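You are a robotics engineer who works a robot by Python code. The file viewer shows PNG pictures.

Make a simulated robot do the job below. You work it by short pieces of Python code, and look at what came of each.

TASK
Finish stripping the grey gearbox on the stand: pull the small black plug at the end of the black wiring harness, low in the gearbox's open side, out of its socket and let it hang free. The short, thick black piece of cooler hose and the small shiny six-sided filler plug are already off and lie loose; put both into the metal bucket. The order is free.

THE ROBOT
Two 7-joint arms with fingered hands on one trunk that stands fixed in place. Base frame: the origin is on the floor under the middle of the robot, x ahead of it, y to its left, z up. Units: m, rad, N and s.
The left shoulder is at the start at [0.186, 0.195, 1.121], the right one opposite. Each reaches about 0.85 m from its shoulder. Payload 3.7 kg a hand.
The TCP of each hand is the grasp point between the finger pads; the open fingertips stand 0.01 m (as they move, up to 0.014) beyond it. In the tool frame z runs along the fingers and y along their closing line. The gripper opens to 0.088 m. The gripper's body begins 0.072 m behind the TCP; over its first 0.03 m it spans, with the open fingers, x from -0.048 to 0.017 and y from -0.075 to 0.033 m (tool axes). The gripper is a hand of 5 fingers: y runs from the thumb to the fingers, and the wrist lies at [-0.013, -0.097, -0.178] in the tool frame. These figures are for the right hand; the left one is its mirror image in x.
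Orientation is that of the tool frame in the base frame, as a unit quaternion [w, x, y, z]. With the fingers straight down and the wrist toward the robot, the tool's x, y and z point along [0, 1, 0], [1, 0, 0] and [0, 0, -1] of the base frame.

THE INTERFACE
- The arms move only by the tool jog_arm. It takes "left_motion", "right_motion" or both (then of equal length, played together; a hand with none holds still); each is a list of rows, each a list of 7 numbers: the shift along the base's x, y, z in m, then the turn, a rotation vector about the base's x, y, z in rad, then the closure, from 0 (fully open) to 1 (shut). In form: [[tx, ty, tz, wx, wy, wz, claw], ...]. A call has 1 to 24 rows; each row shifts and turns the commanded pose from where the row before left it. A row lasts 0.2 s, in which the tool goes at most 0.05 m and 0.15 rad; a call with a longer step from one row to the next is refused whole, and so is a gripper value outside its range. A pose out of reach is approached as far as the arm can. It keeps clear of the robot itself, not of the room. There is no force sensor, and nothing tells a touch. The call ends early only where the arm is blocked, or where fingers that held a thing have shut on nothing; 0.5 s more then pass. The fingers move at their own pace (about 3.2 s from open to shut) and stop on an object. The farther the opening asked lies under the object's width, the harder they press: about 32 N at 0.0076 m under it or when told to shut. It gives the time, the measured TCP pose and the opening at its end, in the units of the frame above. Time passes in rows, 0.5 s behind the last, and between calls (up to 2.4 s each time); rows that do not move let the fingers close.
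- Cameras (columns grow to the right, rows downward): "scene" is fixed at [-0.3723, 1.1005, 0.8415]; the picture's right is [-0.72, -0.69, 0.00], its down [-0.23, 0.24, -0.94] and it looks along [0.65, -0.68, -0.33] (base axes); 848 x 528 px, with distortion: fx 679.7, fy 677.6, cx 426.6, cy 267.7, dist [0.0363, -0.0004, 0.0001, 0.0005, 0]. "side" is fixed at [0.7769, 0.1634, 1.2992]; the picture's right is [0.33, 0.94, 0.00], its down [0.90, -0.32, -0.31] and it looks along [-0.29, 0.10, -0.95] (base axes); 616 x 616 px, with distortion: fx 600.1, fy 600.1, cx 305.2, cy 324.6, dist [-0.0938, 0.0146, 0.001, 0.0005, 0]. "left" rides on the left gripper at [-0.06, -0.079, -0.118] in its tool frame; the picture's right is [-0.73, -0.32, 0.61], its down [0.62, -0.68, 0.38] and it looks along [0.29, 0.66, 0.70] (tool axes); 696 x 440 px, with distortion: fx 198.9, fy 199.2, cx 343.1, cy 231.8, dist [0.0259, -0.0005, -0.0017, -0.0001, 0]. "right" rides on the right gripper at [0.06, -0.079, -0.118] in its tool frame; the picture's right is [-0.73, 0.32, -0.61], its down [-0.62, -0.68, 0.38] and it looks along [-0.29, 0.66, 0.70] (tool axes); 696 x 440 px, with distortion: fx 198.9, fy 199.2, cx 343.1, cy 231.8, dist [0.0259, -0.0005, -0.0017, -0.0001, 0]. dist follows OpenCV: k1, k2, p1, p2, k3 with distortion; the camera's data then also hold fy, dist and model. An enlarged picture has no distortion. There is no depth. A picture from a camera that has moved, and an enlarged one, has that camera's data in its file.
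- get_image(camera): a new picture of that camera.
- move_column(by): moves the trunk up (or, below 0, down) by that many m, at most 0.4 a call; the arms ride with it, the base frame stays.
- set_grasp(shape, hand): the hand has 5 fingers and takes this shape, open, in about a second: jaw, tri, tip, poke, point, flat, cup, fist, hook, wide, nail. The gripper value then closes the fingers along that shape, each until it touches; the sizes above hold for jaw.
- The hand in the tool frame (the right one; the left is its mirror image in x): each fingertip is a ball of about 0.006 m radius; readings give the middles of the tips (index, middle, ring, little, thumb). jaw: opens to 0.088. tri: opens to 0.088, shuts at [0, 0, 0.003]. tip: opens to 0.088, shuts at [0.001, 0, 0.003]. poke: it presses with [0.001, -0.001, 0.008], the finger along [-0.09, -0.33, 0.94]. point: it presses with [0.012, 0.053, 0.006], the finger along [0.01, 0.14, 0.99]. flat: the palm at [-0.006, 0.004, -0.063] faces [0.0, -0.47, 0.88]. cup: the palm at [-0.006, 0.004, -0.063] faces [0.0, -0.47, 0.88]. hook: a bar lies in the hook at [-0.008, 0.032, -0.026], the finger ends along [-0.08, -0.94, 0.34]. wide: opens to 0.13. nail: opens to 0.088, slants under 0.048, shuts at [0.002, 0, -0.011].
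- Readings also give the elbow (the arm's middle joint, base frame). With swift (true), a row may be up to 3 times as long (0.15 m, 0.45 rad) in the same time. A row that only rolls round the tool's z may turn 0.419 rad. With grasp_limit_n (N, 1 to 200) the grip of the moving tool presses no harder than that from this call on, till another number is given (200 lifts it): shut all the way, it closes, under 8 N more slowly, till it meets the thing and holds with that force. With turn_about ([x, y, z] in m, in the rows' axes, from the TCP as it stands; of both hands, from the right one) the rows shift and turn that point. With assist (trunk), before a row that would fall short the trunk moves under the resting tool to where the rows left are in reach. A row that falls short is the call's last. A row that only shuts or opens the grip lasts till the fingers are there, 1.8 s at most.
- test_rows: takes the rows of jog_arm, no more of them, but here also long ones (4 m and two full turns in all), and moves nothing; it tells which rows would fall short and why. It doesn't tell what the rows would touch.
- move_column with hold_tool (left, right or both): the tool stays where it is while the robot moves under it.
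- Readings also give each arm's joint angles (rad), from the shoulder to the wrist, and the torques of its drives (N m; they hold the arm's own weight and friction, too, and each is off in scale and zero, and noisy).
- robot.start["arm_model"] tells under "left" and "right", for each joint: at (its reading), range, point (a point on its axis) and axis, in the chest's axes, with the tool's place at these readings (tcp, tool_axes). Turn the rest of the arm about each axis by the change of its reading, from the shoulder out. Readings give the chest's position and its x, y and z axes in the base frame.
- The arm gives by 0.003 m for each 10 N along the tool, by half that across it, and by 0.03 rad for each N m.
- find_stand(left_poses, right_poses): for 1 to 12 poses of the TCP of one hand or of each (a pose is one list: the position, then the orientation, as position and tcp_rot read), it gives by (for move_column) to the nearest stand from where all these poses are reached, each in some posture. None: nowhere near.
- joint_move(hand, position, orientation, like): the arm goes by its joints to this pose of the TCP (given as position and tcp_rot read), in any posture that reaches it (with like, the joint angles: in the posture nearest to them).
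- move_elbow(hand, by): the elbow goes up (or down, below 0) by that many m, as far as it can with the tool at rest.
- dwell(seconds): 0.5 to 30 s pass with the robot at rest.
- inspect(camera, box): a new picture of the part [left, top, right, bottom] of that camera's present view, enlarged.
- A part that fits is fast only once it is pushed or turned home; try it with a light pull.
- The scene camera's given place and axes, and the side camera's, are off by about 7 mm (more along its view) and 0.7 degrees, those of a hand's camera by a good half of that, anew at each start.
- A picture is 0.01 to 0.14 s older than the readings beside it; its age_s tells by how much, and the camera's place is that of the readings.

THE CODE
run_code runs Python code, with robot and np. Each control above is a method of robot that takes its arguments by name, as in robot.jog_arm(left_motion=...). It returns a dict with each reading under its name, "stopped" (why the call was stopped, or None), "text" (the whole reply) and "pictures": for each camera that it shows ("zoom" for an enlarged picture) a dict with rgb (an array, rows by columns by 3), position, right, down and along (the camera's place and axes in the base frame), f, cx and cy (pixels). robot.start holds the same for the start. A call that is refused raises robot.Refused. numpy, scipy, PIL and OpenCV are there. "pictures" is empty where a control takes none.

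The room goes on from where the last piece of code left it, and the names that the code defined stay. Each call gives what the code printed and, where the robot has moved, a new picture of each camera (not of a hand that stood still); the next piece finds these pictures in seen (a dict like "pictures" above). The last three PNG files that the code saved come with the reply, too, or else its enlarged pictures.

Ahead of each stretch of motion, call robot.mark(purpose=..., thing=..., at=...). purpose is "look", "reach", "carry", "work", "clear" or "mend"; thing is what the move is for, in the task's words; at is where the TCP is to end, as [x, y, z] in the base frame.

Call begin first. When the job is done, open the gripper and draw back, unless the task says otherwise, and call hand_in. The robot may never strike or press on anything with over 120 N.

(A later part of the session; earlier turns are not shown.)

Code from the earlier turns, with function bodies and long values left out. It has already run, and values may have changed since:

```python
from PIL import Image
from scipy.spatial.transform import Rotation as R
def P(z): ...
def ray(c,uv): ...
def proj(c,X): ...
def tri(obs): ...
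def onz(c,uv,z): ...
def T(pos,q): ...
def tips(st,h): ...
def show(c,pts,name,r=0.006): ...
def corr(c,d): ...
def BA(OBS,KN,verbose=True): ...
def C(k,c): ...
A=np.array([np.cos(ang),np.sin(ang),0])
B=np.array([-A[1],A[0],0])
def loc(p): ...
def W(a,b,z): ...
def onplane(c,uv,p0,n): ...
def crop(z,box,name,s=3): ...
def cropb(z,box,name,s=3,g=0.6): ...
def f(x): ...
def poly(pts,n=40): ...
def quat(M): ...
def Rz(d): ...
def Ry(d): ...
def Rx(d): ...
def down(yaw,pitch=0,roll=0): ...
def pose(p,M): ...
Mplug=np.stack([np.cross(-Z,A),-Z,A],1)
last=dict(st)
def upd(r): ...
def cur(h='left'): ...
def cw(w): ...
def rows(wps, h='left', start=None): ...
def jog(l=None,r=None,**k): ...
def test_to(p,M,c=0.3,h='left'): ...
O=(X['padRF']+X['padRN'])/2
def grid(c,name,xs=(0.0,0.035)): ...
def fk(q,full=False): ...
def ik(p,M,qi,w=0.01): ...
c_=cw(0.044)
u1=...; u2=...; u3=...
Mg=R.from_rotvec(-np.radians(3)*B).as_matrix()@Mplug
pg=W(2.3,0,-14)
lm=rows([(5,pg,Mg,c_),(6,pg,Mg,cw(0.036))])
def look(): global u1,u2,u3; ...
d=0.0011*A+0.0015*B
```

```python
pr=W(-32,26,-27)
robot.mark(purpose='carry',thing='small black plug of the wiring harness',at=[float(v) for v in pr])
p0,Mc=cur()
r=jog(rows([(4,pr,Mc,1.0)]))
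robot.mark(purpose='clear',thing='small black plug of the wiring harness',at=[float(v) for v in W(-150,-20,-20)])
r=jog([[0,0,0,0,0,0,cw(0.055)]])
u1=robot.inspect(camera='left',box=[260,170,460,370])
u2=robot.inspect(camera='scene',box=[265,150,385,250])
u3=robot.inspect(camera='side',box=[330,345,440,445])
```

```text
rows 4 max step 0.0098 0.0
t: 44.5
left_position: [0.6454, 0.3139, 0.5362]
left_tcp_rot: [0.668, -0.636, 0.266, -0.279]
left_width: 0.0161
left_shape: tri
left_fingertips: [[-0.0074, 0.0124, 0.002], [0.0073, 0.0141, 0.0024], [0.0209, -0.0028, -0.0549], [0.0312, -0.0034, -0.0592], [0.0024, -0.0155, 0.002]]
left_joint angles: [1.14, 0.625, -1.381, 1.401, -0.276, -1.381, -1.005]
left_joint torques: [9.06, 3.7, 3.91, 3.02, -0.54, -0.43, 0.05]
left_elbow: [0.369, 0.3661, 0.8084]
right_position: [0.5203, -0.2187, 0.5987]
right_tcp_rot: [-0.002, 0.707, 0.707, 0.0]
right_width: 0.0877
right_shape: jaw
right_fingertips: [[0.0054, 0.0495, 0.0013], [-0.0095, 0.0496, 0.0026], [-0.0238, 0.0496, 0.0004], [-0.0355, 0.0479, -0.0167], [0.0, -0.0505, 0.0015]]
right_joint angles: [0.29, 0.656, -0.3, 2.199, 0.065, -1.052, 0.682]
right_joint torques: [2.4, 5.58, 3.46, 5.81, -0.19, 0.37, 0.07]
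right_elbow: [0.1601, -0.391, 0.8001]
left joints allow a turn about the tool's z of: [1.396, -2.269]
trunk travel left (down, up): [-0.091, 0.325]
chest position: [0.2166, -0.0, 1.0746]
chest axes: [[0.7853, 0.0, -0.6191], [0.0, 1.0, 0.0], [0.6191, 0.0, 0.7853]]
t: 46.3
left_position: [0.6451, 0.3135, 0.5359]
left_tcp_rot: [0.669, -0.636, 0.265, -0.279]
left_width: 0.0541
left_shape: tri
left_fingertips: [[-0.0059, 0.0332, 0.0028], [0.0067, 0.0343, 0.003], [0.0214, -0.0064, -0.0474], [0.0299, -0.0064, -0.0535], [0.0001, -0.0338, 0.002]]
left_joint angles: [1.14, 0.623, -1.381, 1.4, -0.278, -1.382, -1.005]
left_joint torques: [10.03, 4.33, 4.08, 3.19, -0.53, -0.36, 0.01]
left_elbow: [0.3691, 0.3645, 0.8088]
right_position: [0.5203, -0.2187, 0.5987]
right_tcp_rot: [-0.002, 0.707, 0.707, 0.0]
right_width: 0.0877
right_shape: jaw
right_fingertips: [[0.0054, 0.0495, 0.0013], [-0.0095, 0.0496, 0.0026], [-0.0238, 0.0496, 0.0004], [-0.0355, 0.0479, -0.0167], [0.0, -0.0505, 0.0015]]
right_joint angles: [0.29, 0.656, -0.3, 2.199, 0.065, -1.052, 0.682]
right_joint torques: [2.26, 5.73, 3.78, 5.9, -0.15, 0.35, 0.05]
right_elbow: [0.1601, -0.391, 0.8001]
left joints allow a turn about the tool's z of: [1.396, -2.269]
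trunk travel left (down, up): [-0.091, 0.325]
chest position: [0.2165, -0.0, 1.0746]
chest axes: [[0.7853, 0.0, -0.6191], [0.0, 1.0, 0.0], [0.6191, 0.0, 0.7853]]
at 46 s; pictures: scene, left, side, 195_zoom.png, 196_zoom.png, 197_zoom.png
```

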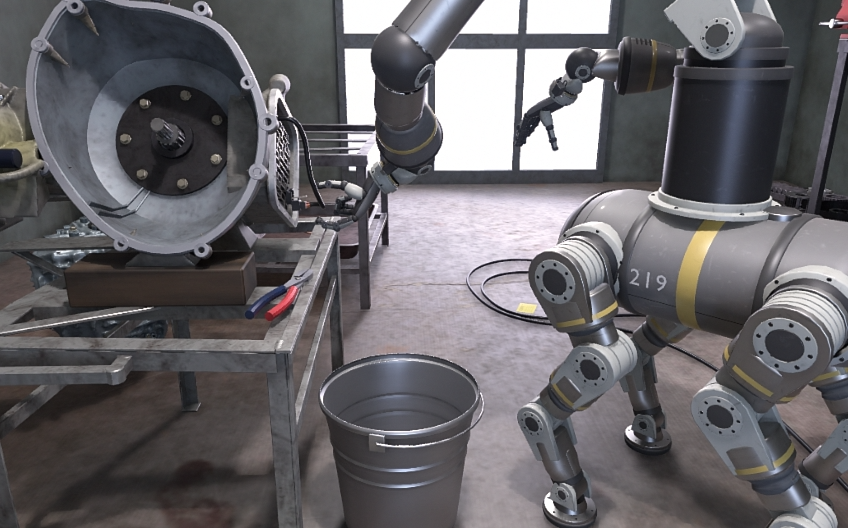

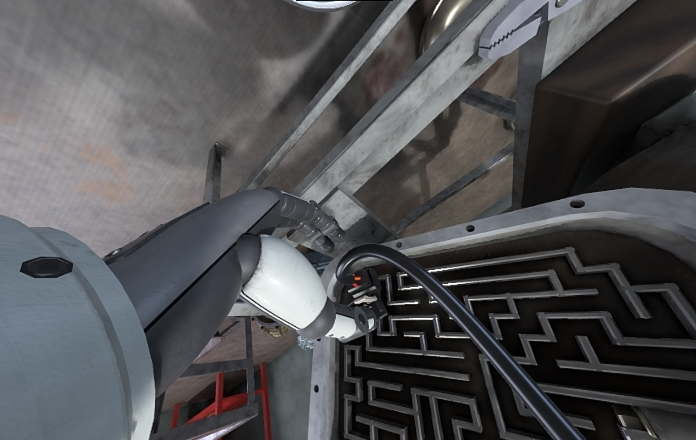

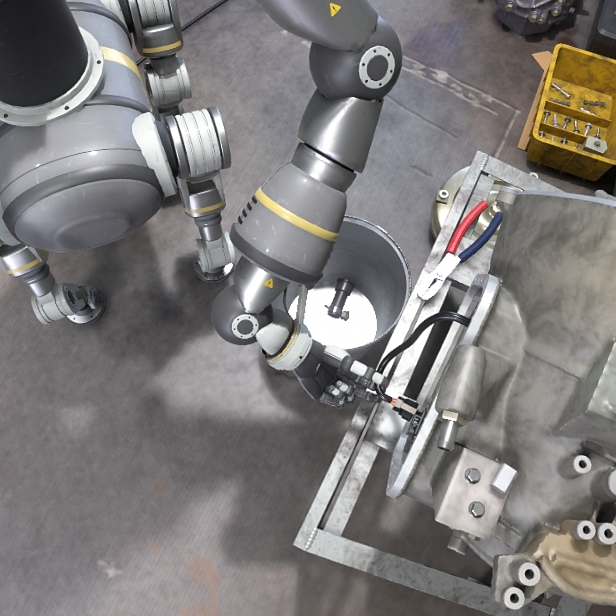

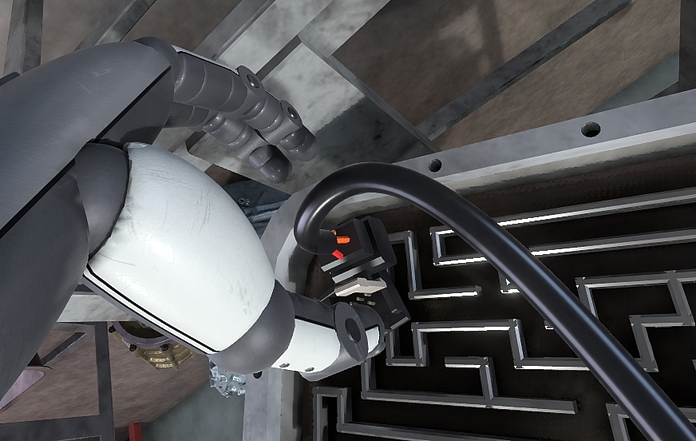

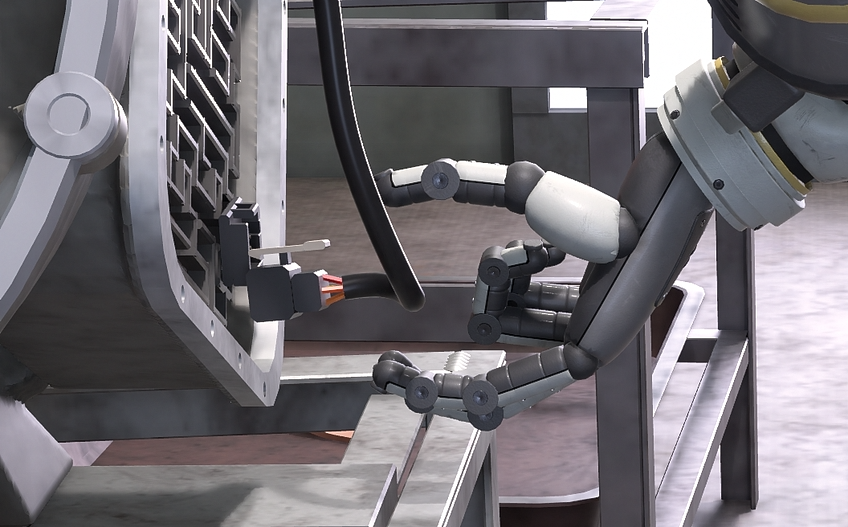

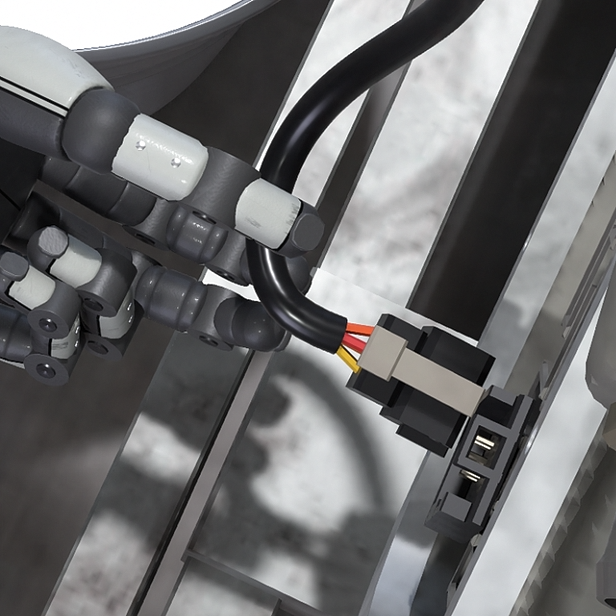

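```python
v1=robot.inspect(camera='left',box=[335,258,405,328])
v2=robot.inspect(camera='scene',box=[280,182,325,215])
v3=robot.inspect(camera='side',box=[382,388,434,440])
for u,n in ((v1,'a.png'),(v2,'b.png'),(v3,'c.png')):
    Image.fromarray((255*(P(u)['rgb']/255.)**0.6).astype(np.uint8)).save(n)
g=robot.get_image(camera='right');print(proj(C('right',g['pictures']['right']),O))
```

```text
[[-320.9876 -509.5126]]
at 46 s; pictures: a.png, b.png, c.png
```

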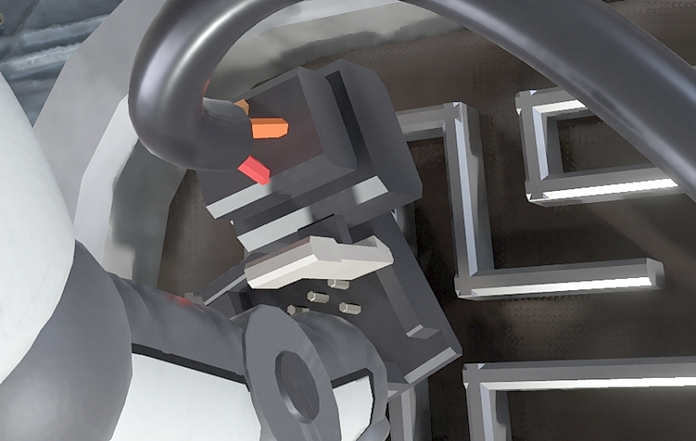

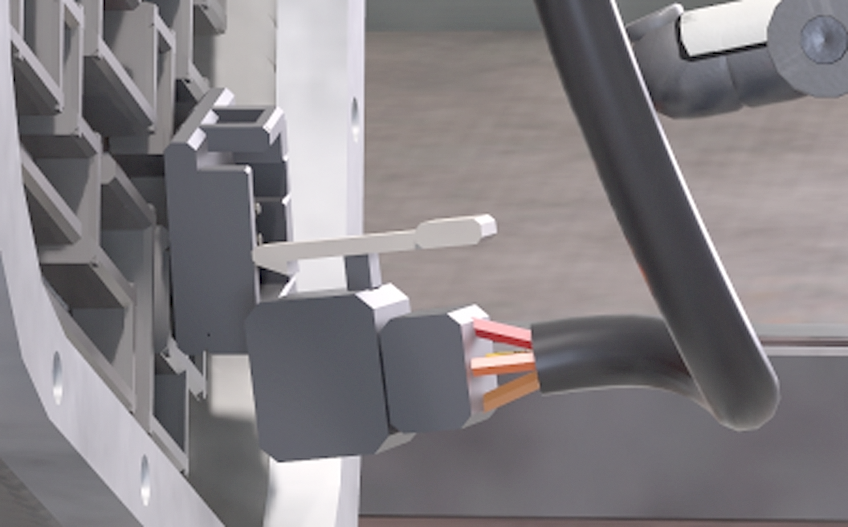

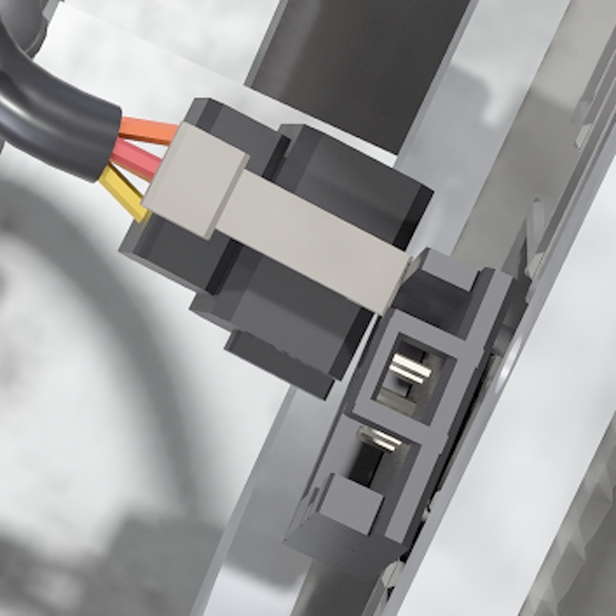

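```python
s_,c_2,l_=C('side',P(v3)),C('scene',P(v2)),C('left',P(v1))
for n,o in {'padRN':[(s_,(186,122)),(c_2,(476,215))],'padRF':[(s_,(143,205)),(c_2,(492,215))],'levN':[(s_,(412,257)),(c_2,(253,247))],'front top near':[(s_,(434,192)),(c_2,(246,318))],'cable':[(s_,(112,143)),(c_2,(535,358))],'sock wall top near':[(s_,(429,249)),(c_2,(246,170))]}.items():
    p,e=tri(o);print(n,loc(p),e)
```

```text
padRN [ -5.6  17.6 -11.6] [0.0001, 0.0001]
padRF [ -6.1   7.8 -13.8] [0.0001, 0.0001]
levN [ 22.2  15.7 -15.9] [0.0001, 0.0001]
front top near [ 22.   25.  -22.5] [0.0, 0.0]
cable [-11.4  16.4 -29.8] [0.0001, 0.0001]
sock wall top near [22.6 15.  -6.4] [0.0, 0.0]
at 46 s; pictures: none, as the robot has not moved
```

```python
upd(robot.dwell(seconds=3))
v4=robot.inspect(camera='left',box=[335,258,405,328])
v5=robot.inspect(camera='scene',box=[280,182,325,215])
v6=robot.inspect(camera='side',box=[382,388,434,440])
for u,n in ((v4,'a.png'),(v5,'b.png'),(v6,'c.png')):
    Image.fromarray((255*(P(u)['rgb']/255.)**0.6).astype(np.uint8)).save(n)
```

```text
at 49 s; pictures: scene, side, a.png, b.png, c.png
```

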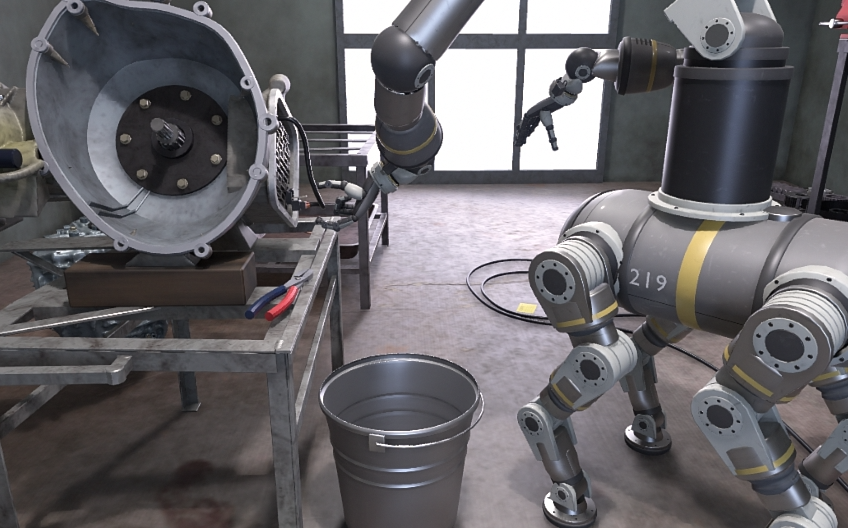

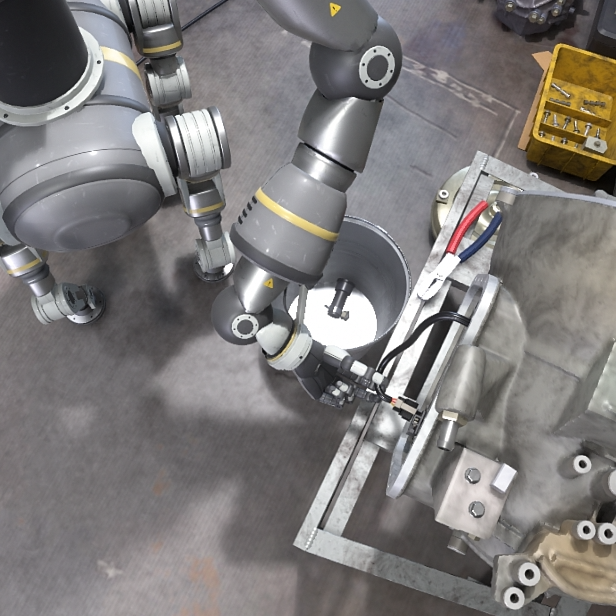

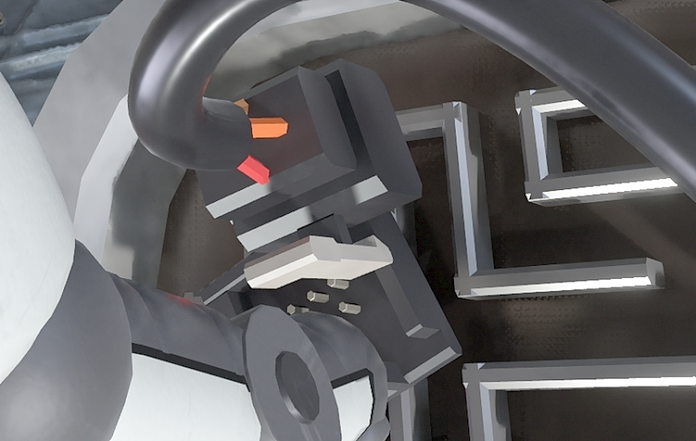

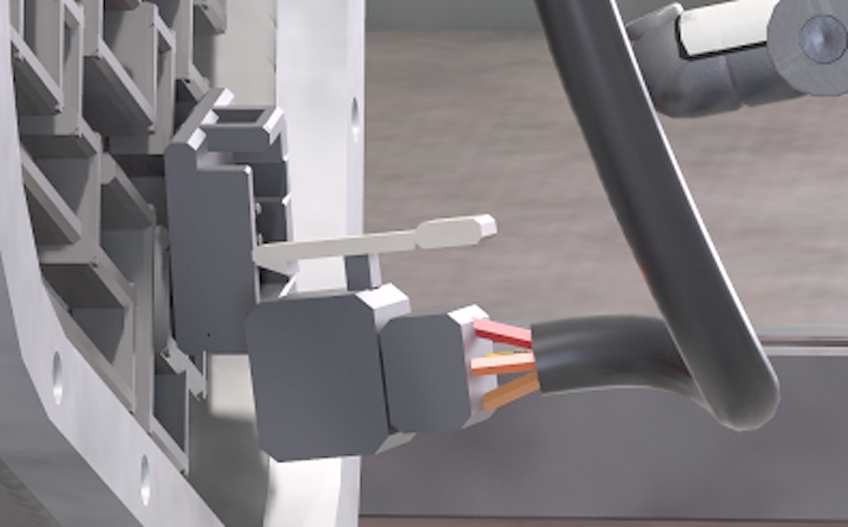

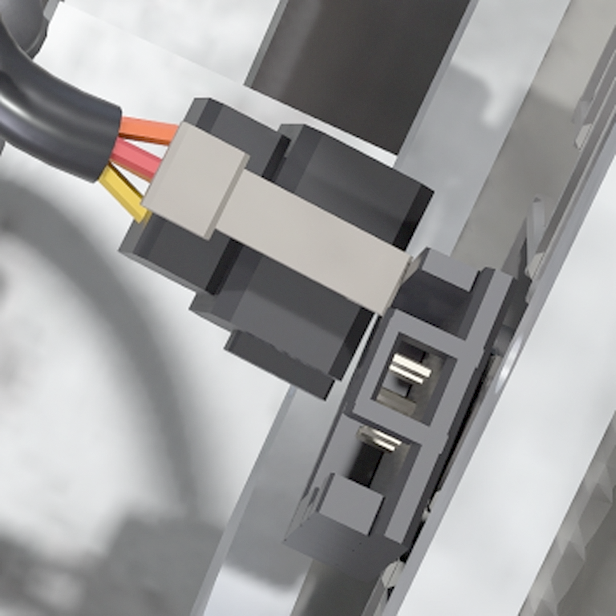

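```python
pe=W(-150,15,0)
robot.mark(purpose='clear',thing='small black plug of the wiring harness',at=[float(v) for v in pe])
p0,Mc=cur()
lm=rows([(3,W(-80,22,-22),Mc,cw(0.068)),(7,pe,Mc,0.0)])
t=robot.test_rows(left_motion=lm);print(t['text'])
if 'every row' in t['text']:
    r=jog(lm)
v1=robot.inspect(camera='side',box=[255,205,420,370])
v2=robot.inspect(camera='scene',box=[255,105,385,245])
v3=robot.inspect(camera='left',box=[370,270,480,380])
```

```text
rows 7 max step 0.0243 0.0
every row is in reach
left fingertips at the last pose, as now bent (base frame): [[0.568, 0.234, 0.528], [0.578, 0.224, 0.527], [0.551, 0.178, 0.564], [0.554, 0.166, 0.564], [0.57, 0.226, 0.594]]
t: 51.2
left_position: [0.5681, 0.2247, 0.5591]
left_tcp_rot: [0.669, -0.637, 0.264, -0.278]
left_width: 0.0859
left_shape: tri
left_fingertips: [[-0.0075, 0.0482, 0.002], [0.0071, 0.0501, 0.0029], [0.0214, -0.0064, -0.0474], [0.0299, -0.0064, -0.0535], [-0.0001, -0.0497, 0.001]]
left_joint angles: [1.054, 0.552, -1.44, 1.648, -0.354, -1.705, -0.995]
left_joint torques: [7.54, 2.73, 3.48, 4.5, -0.58, -0.45, -0.06]
left_elbow: [0.3482, 0.3429, 0.7845]
right_position: [0.5203, -0.2187, 0.5988]
right_tcp_rot: [-0.002, 0.707, 0.707, 0.0]
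right_width: 0.0877
right_shape: jaw
right_fingertips: [[0.0054, 0.0495, 0.0013], [-0.0095, 0.0496, 0.0026], [-0.0238, 0.0496, 0.0004], [-0.0355, 0.0479, -0.0167], [0.0, -0.0505, 0.0015]]
right_joint angles: [0.29, 0.656, -0.3, 2.199, 0.065, -1.052, 0.682]
right_joint torques: [2.22, 5.78, 3.59, 6.04, -0.2, 0.34, 0.05]
right_elbow: [0.1601, -0.391, 0.8001]
left joints allow a turn about the tool's z of: [0.698, -2.967]
trunk travel left (down, up): [-0.091, 0.325]
chest position: [0.2165, -0.0, 1.0746]
chest axes: [[0.7853, 0.0, -0.6191], [0.0, 1.0, 0.0], [0.6191, 0.0, 0.7853]]
at 51 s; pictures: scene, left, side, 210_zoom.png, 211_zoom.png, 212_zoom.png
```

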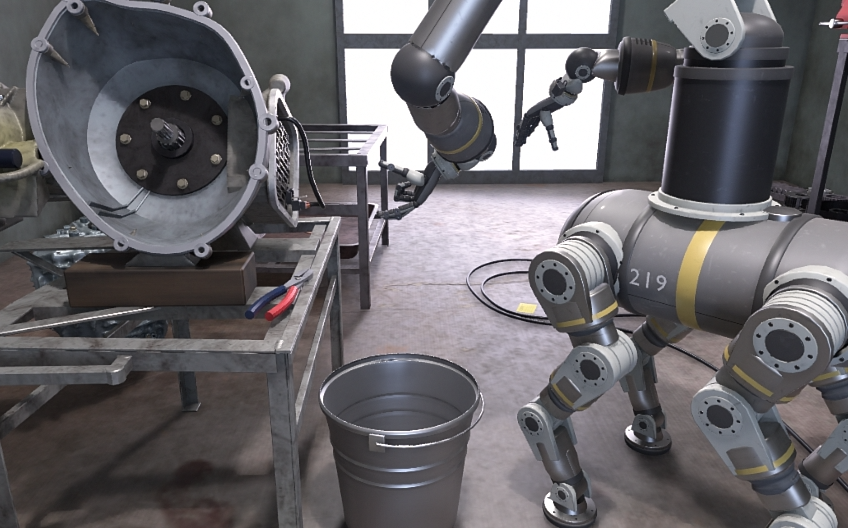

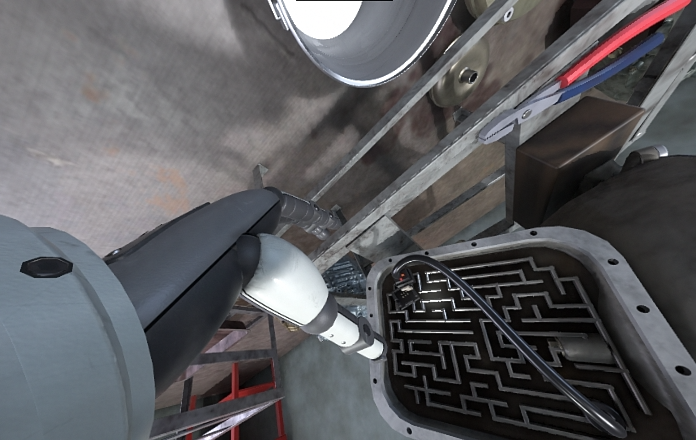

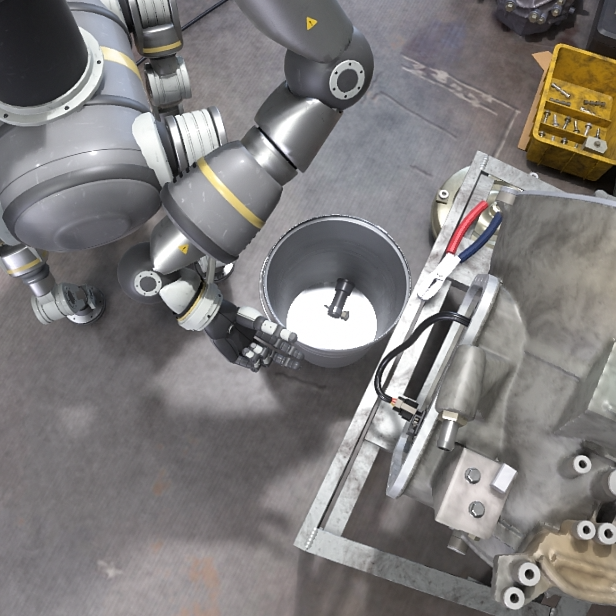

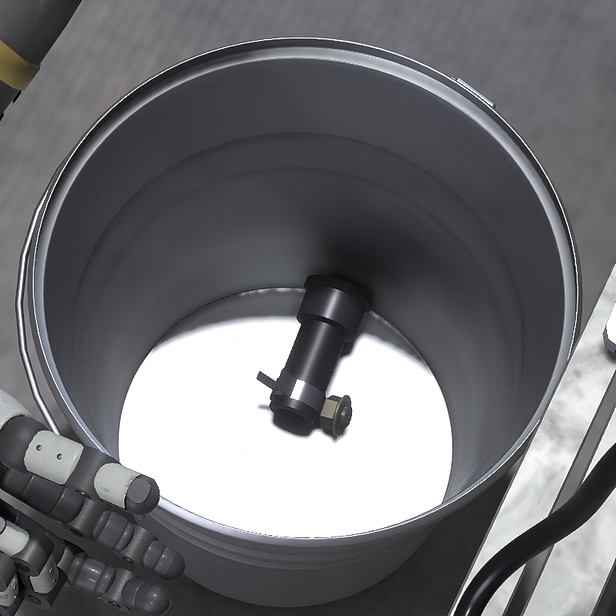

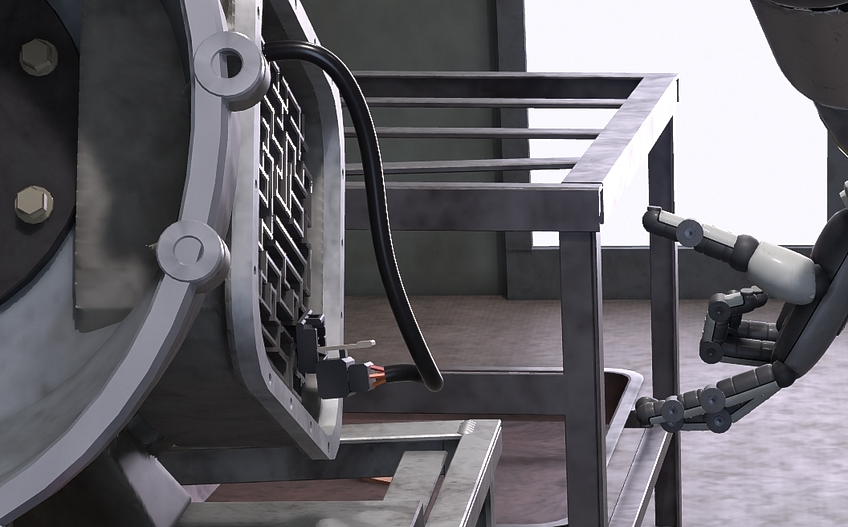

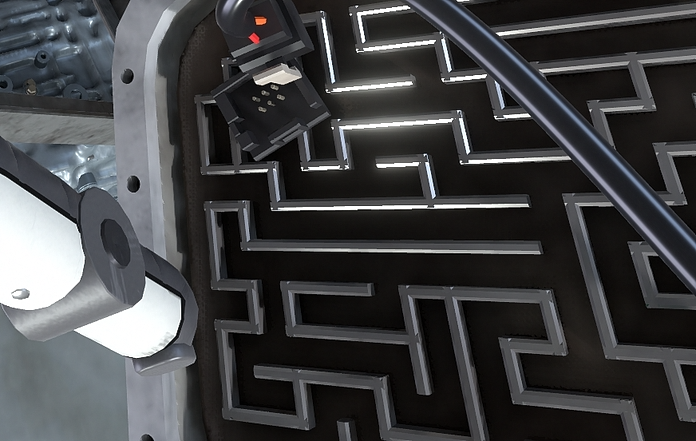

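Request:
hand_in()

```text
Handed in.
```

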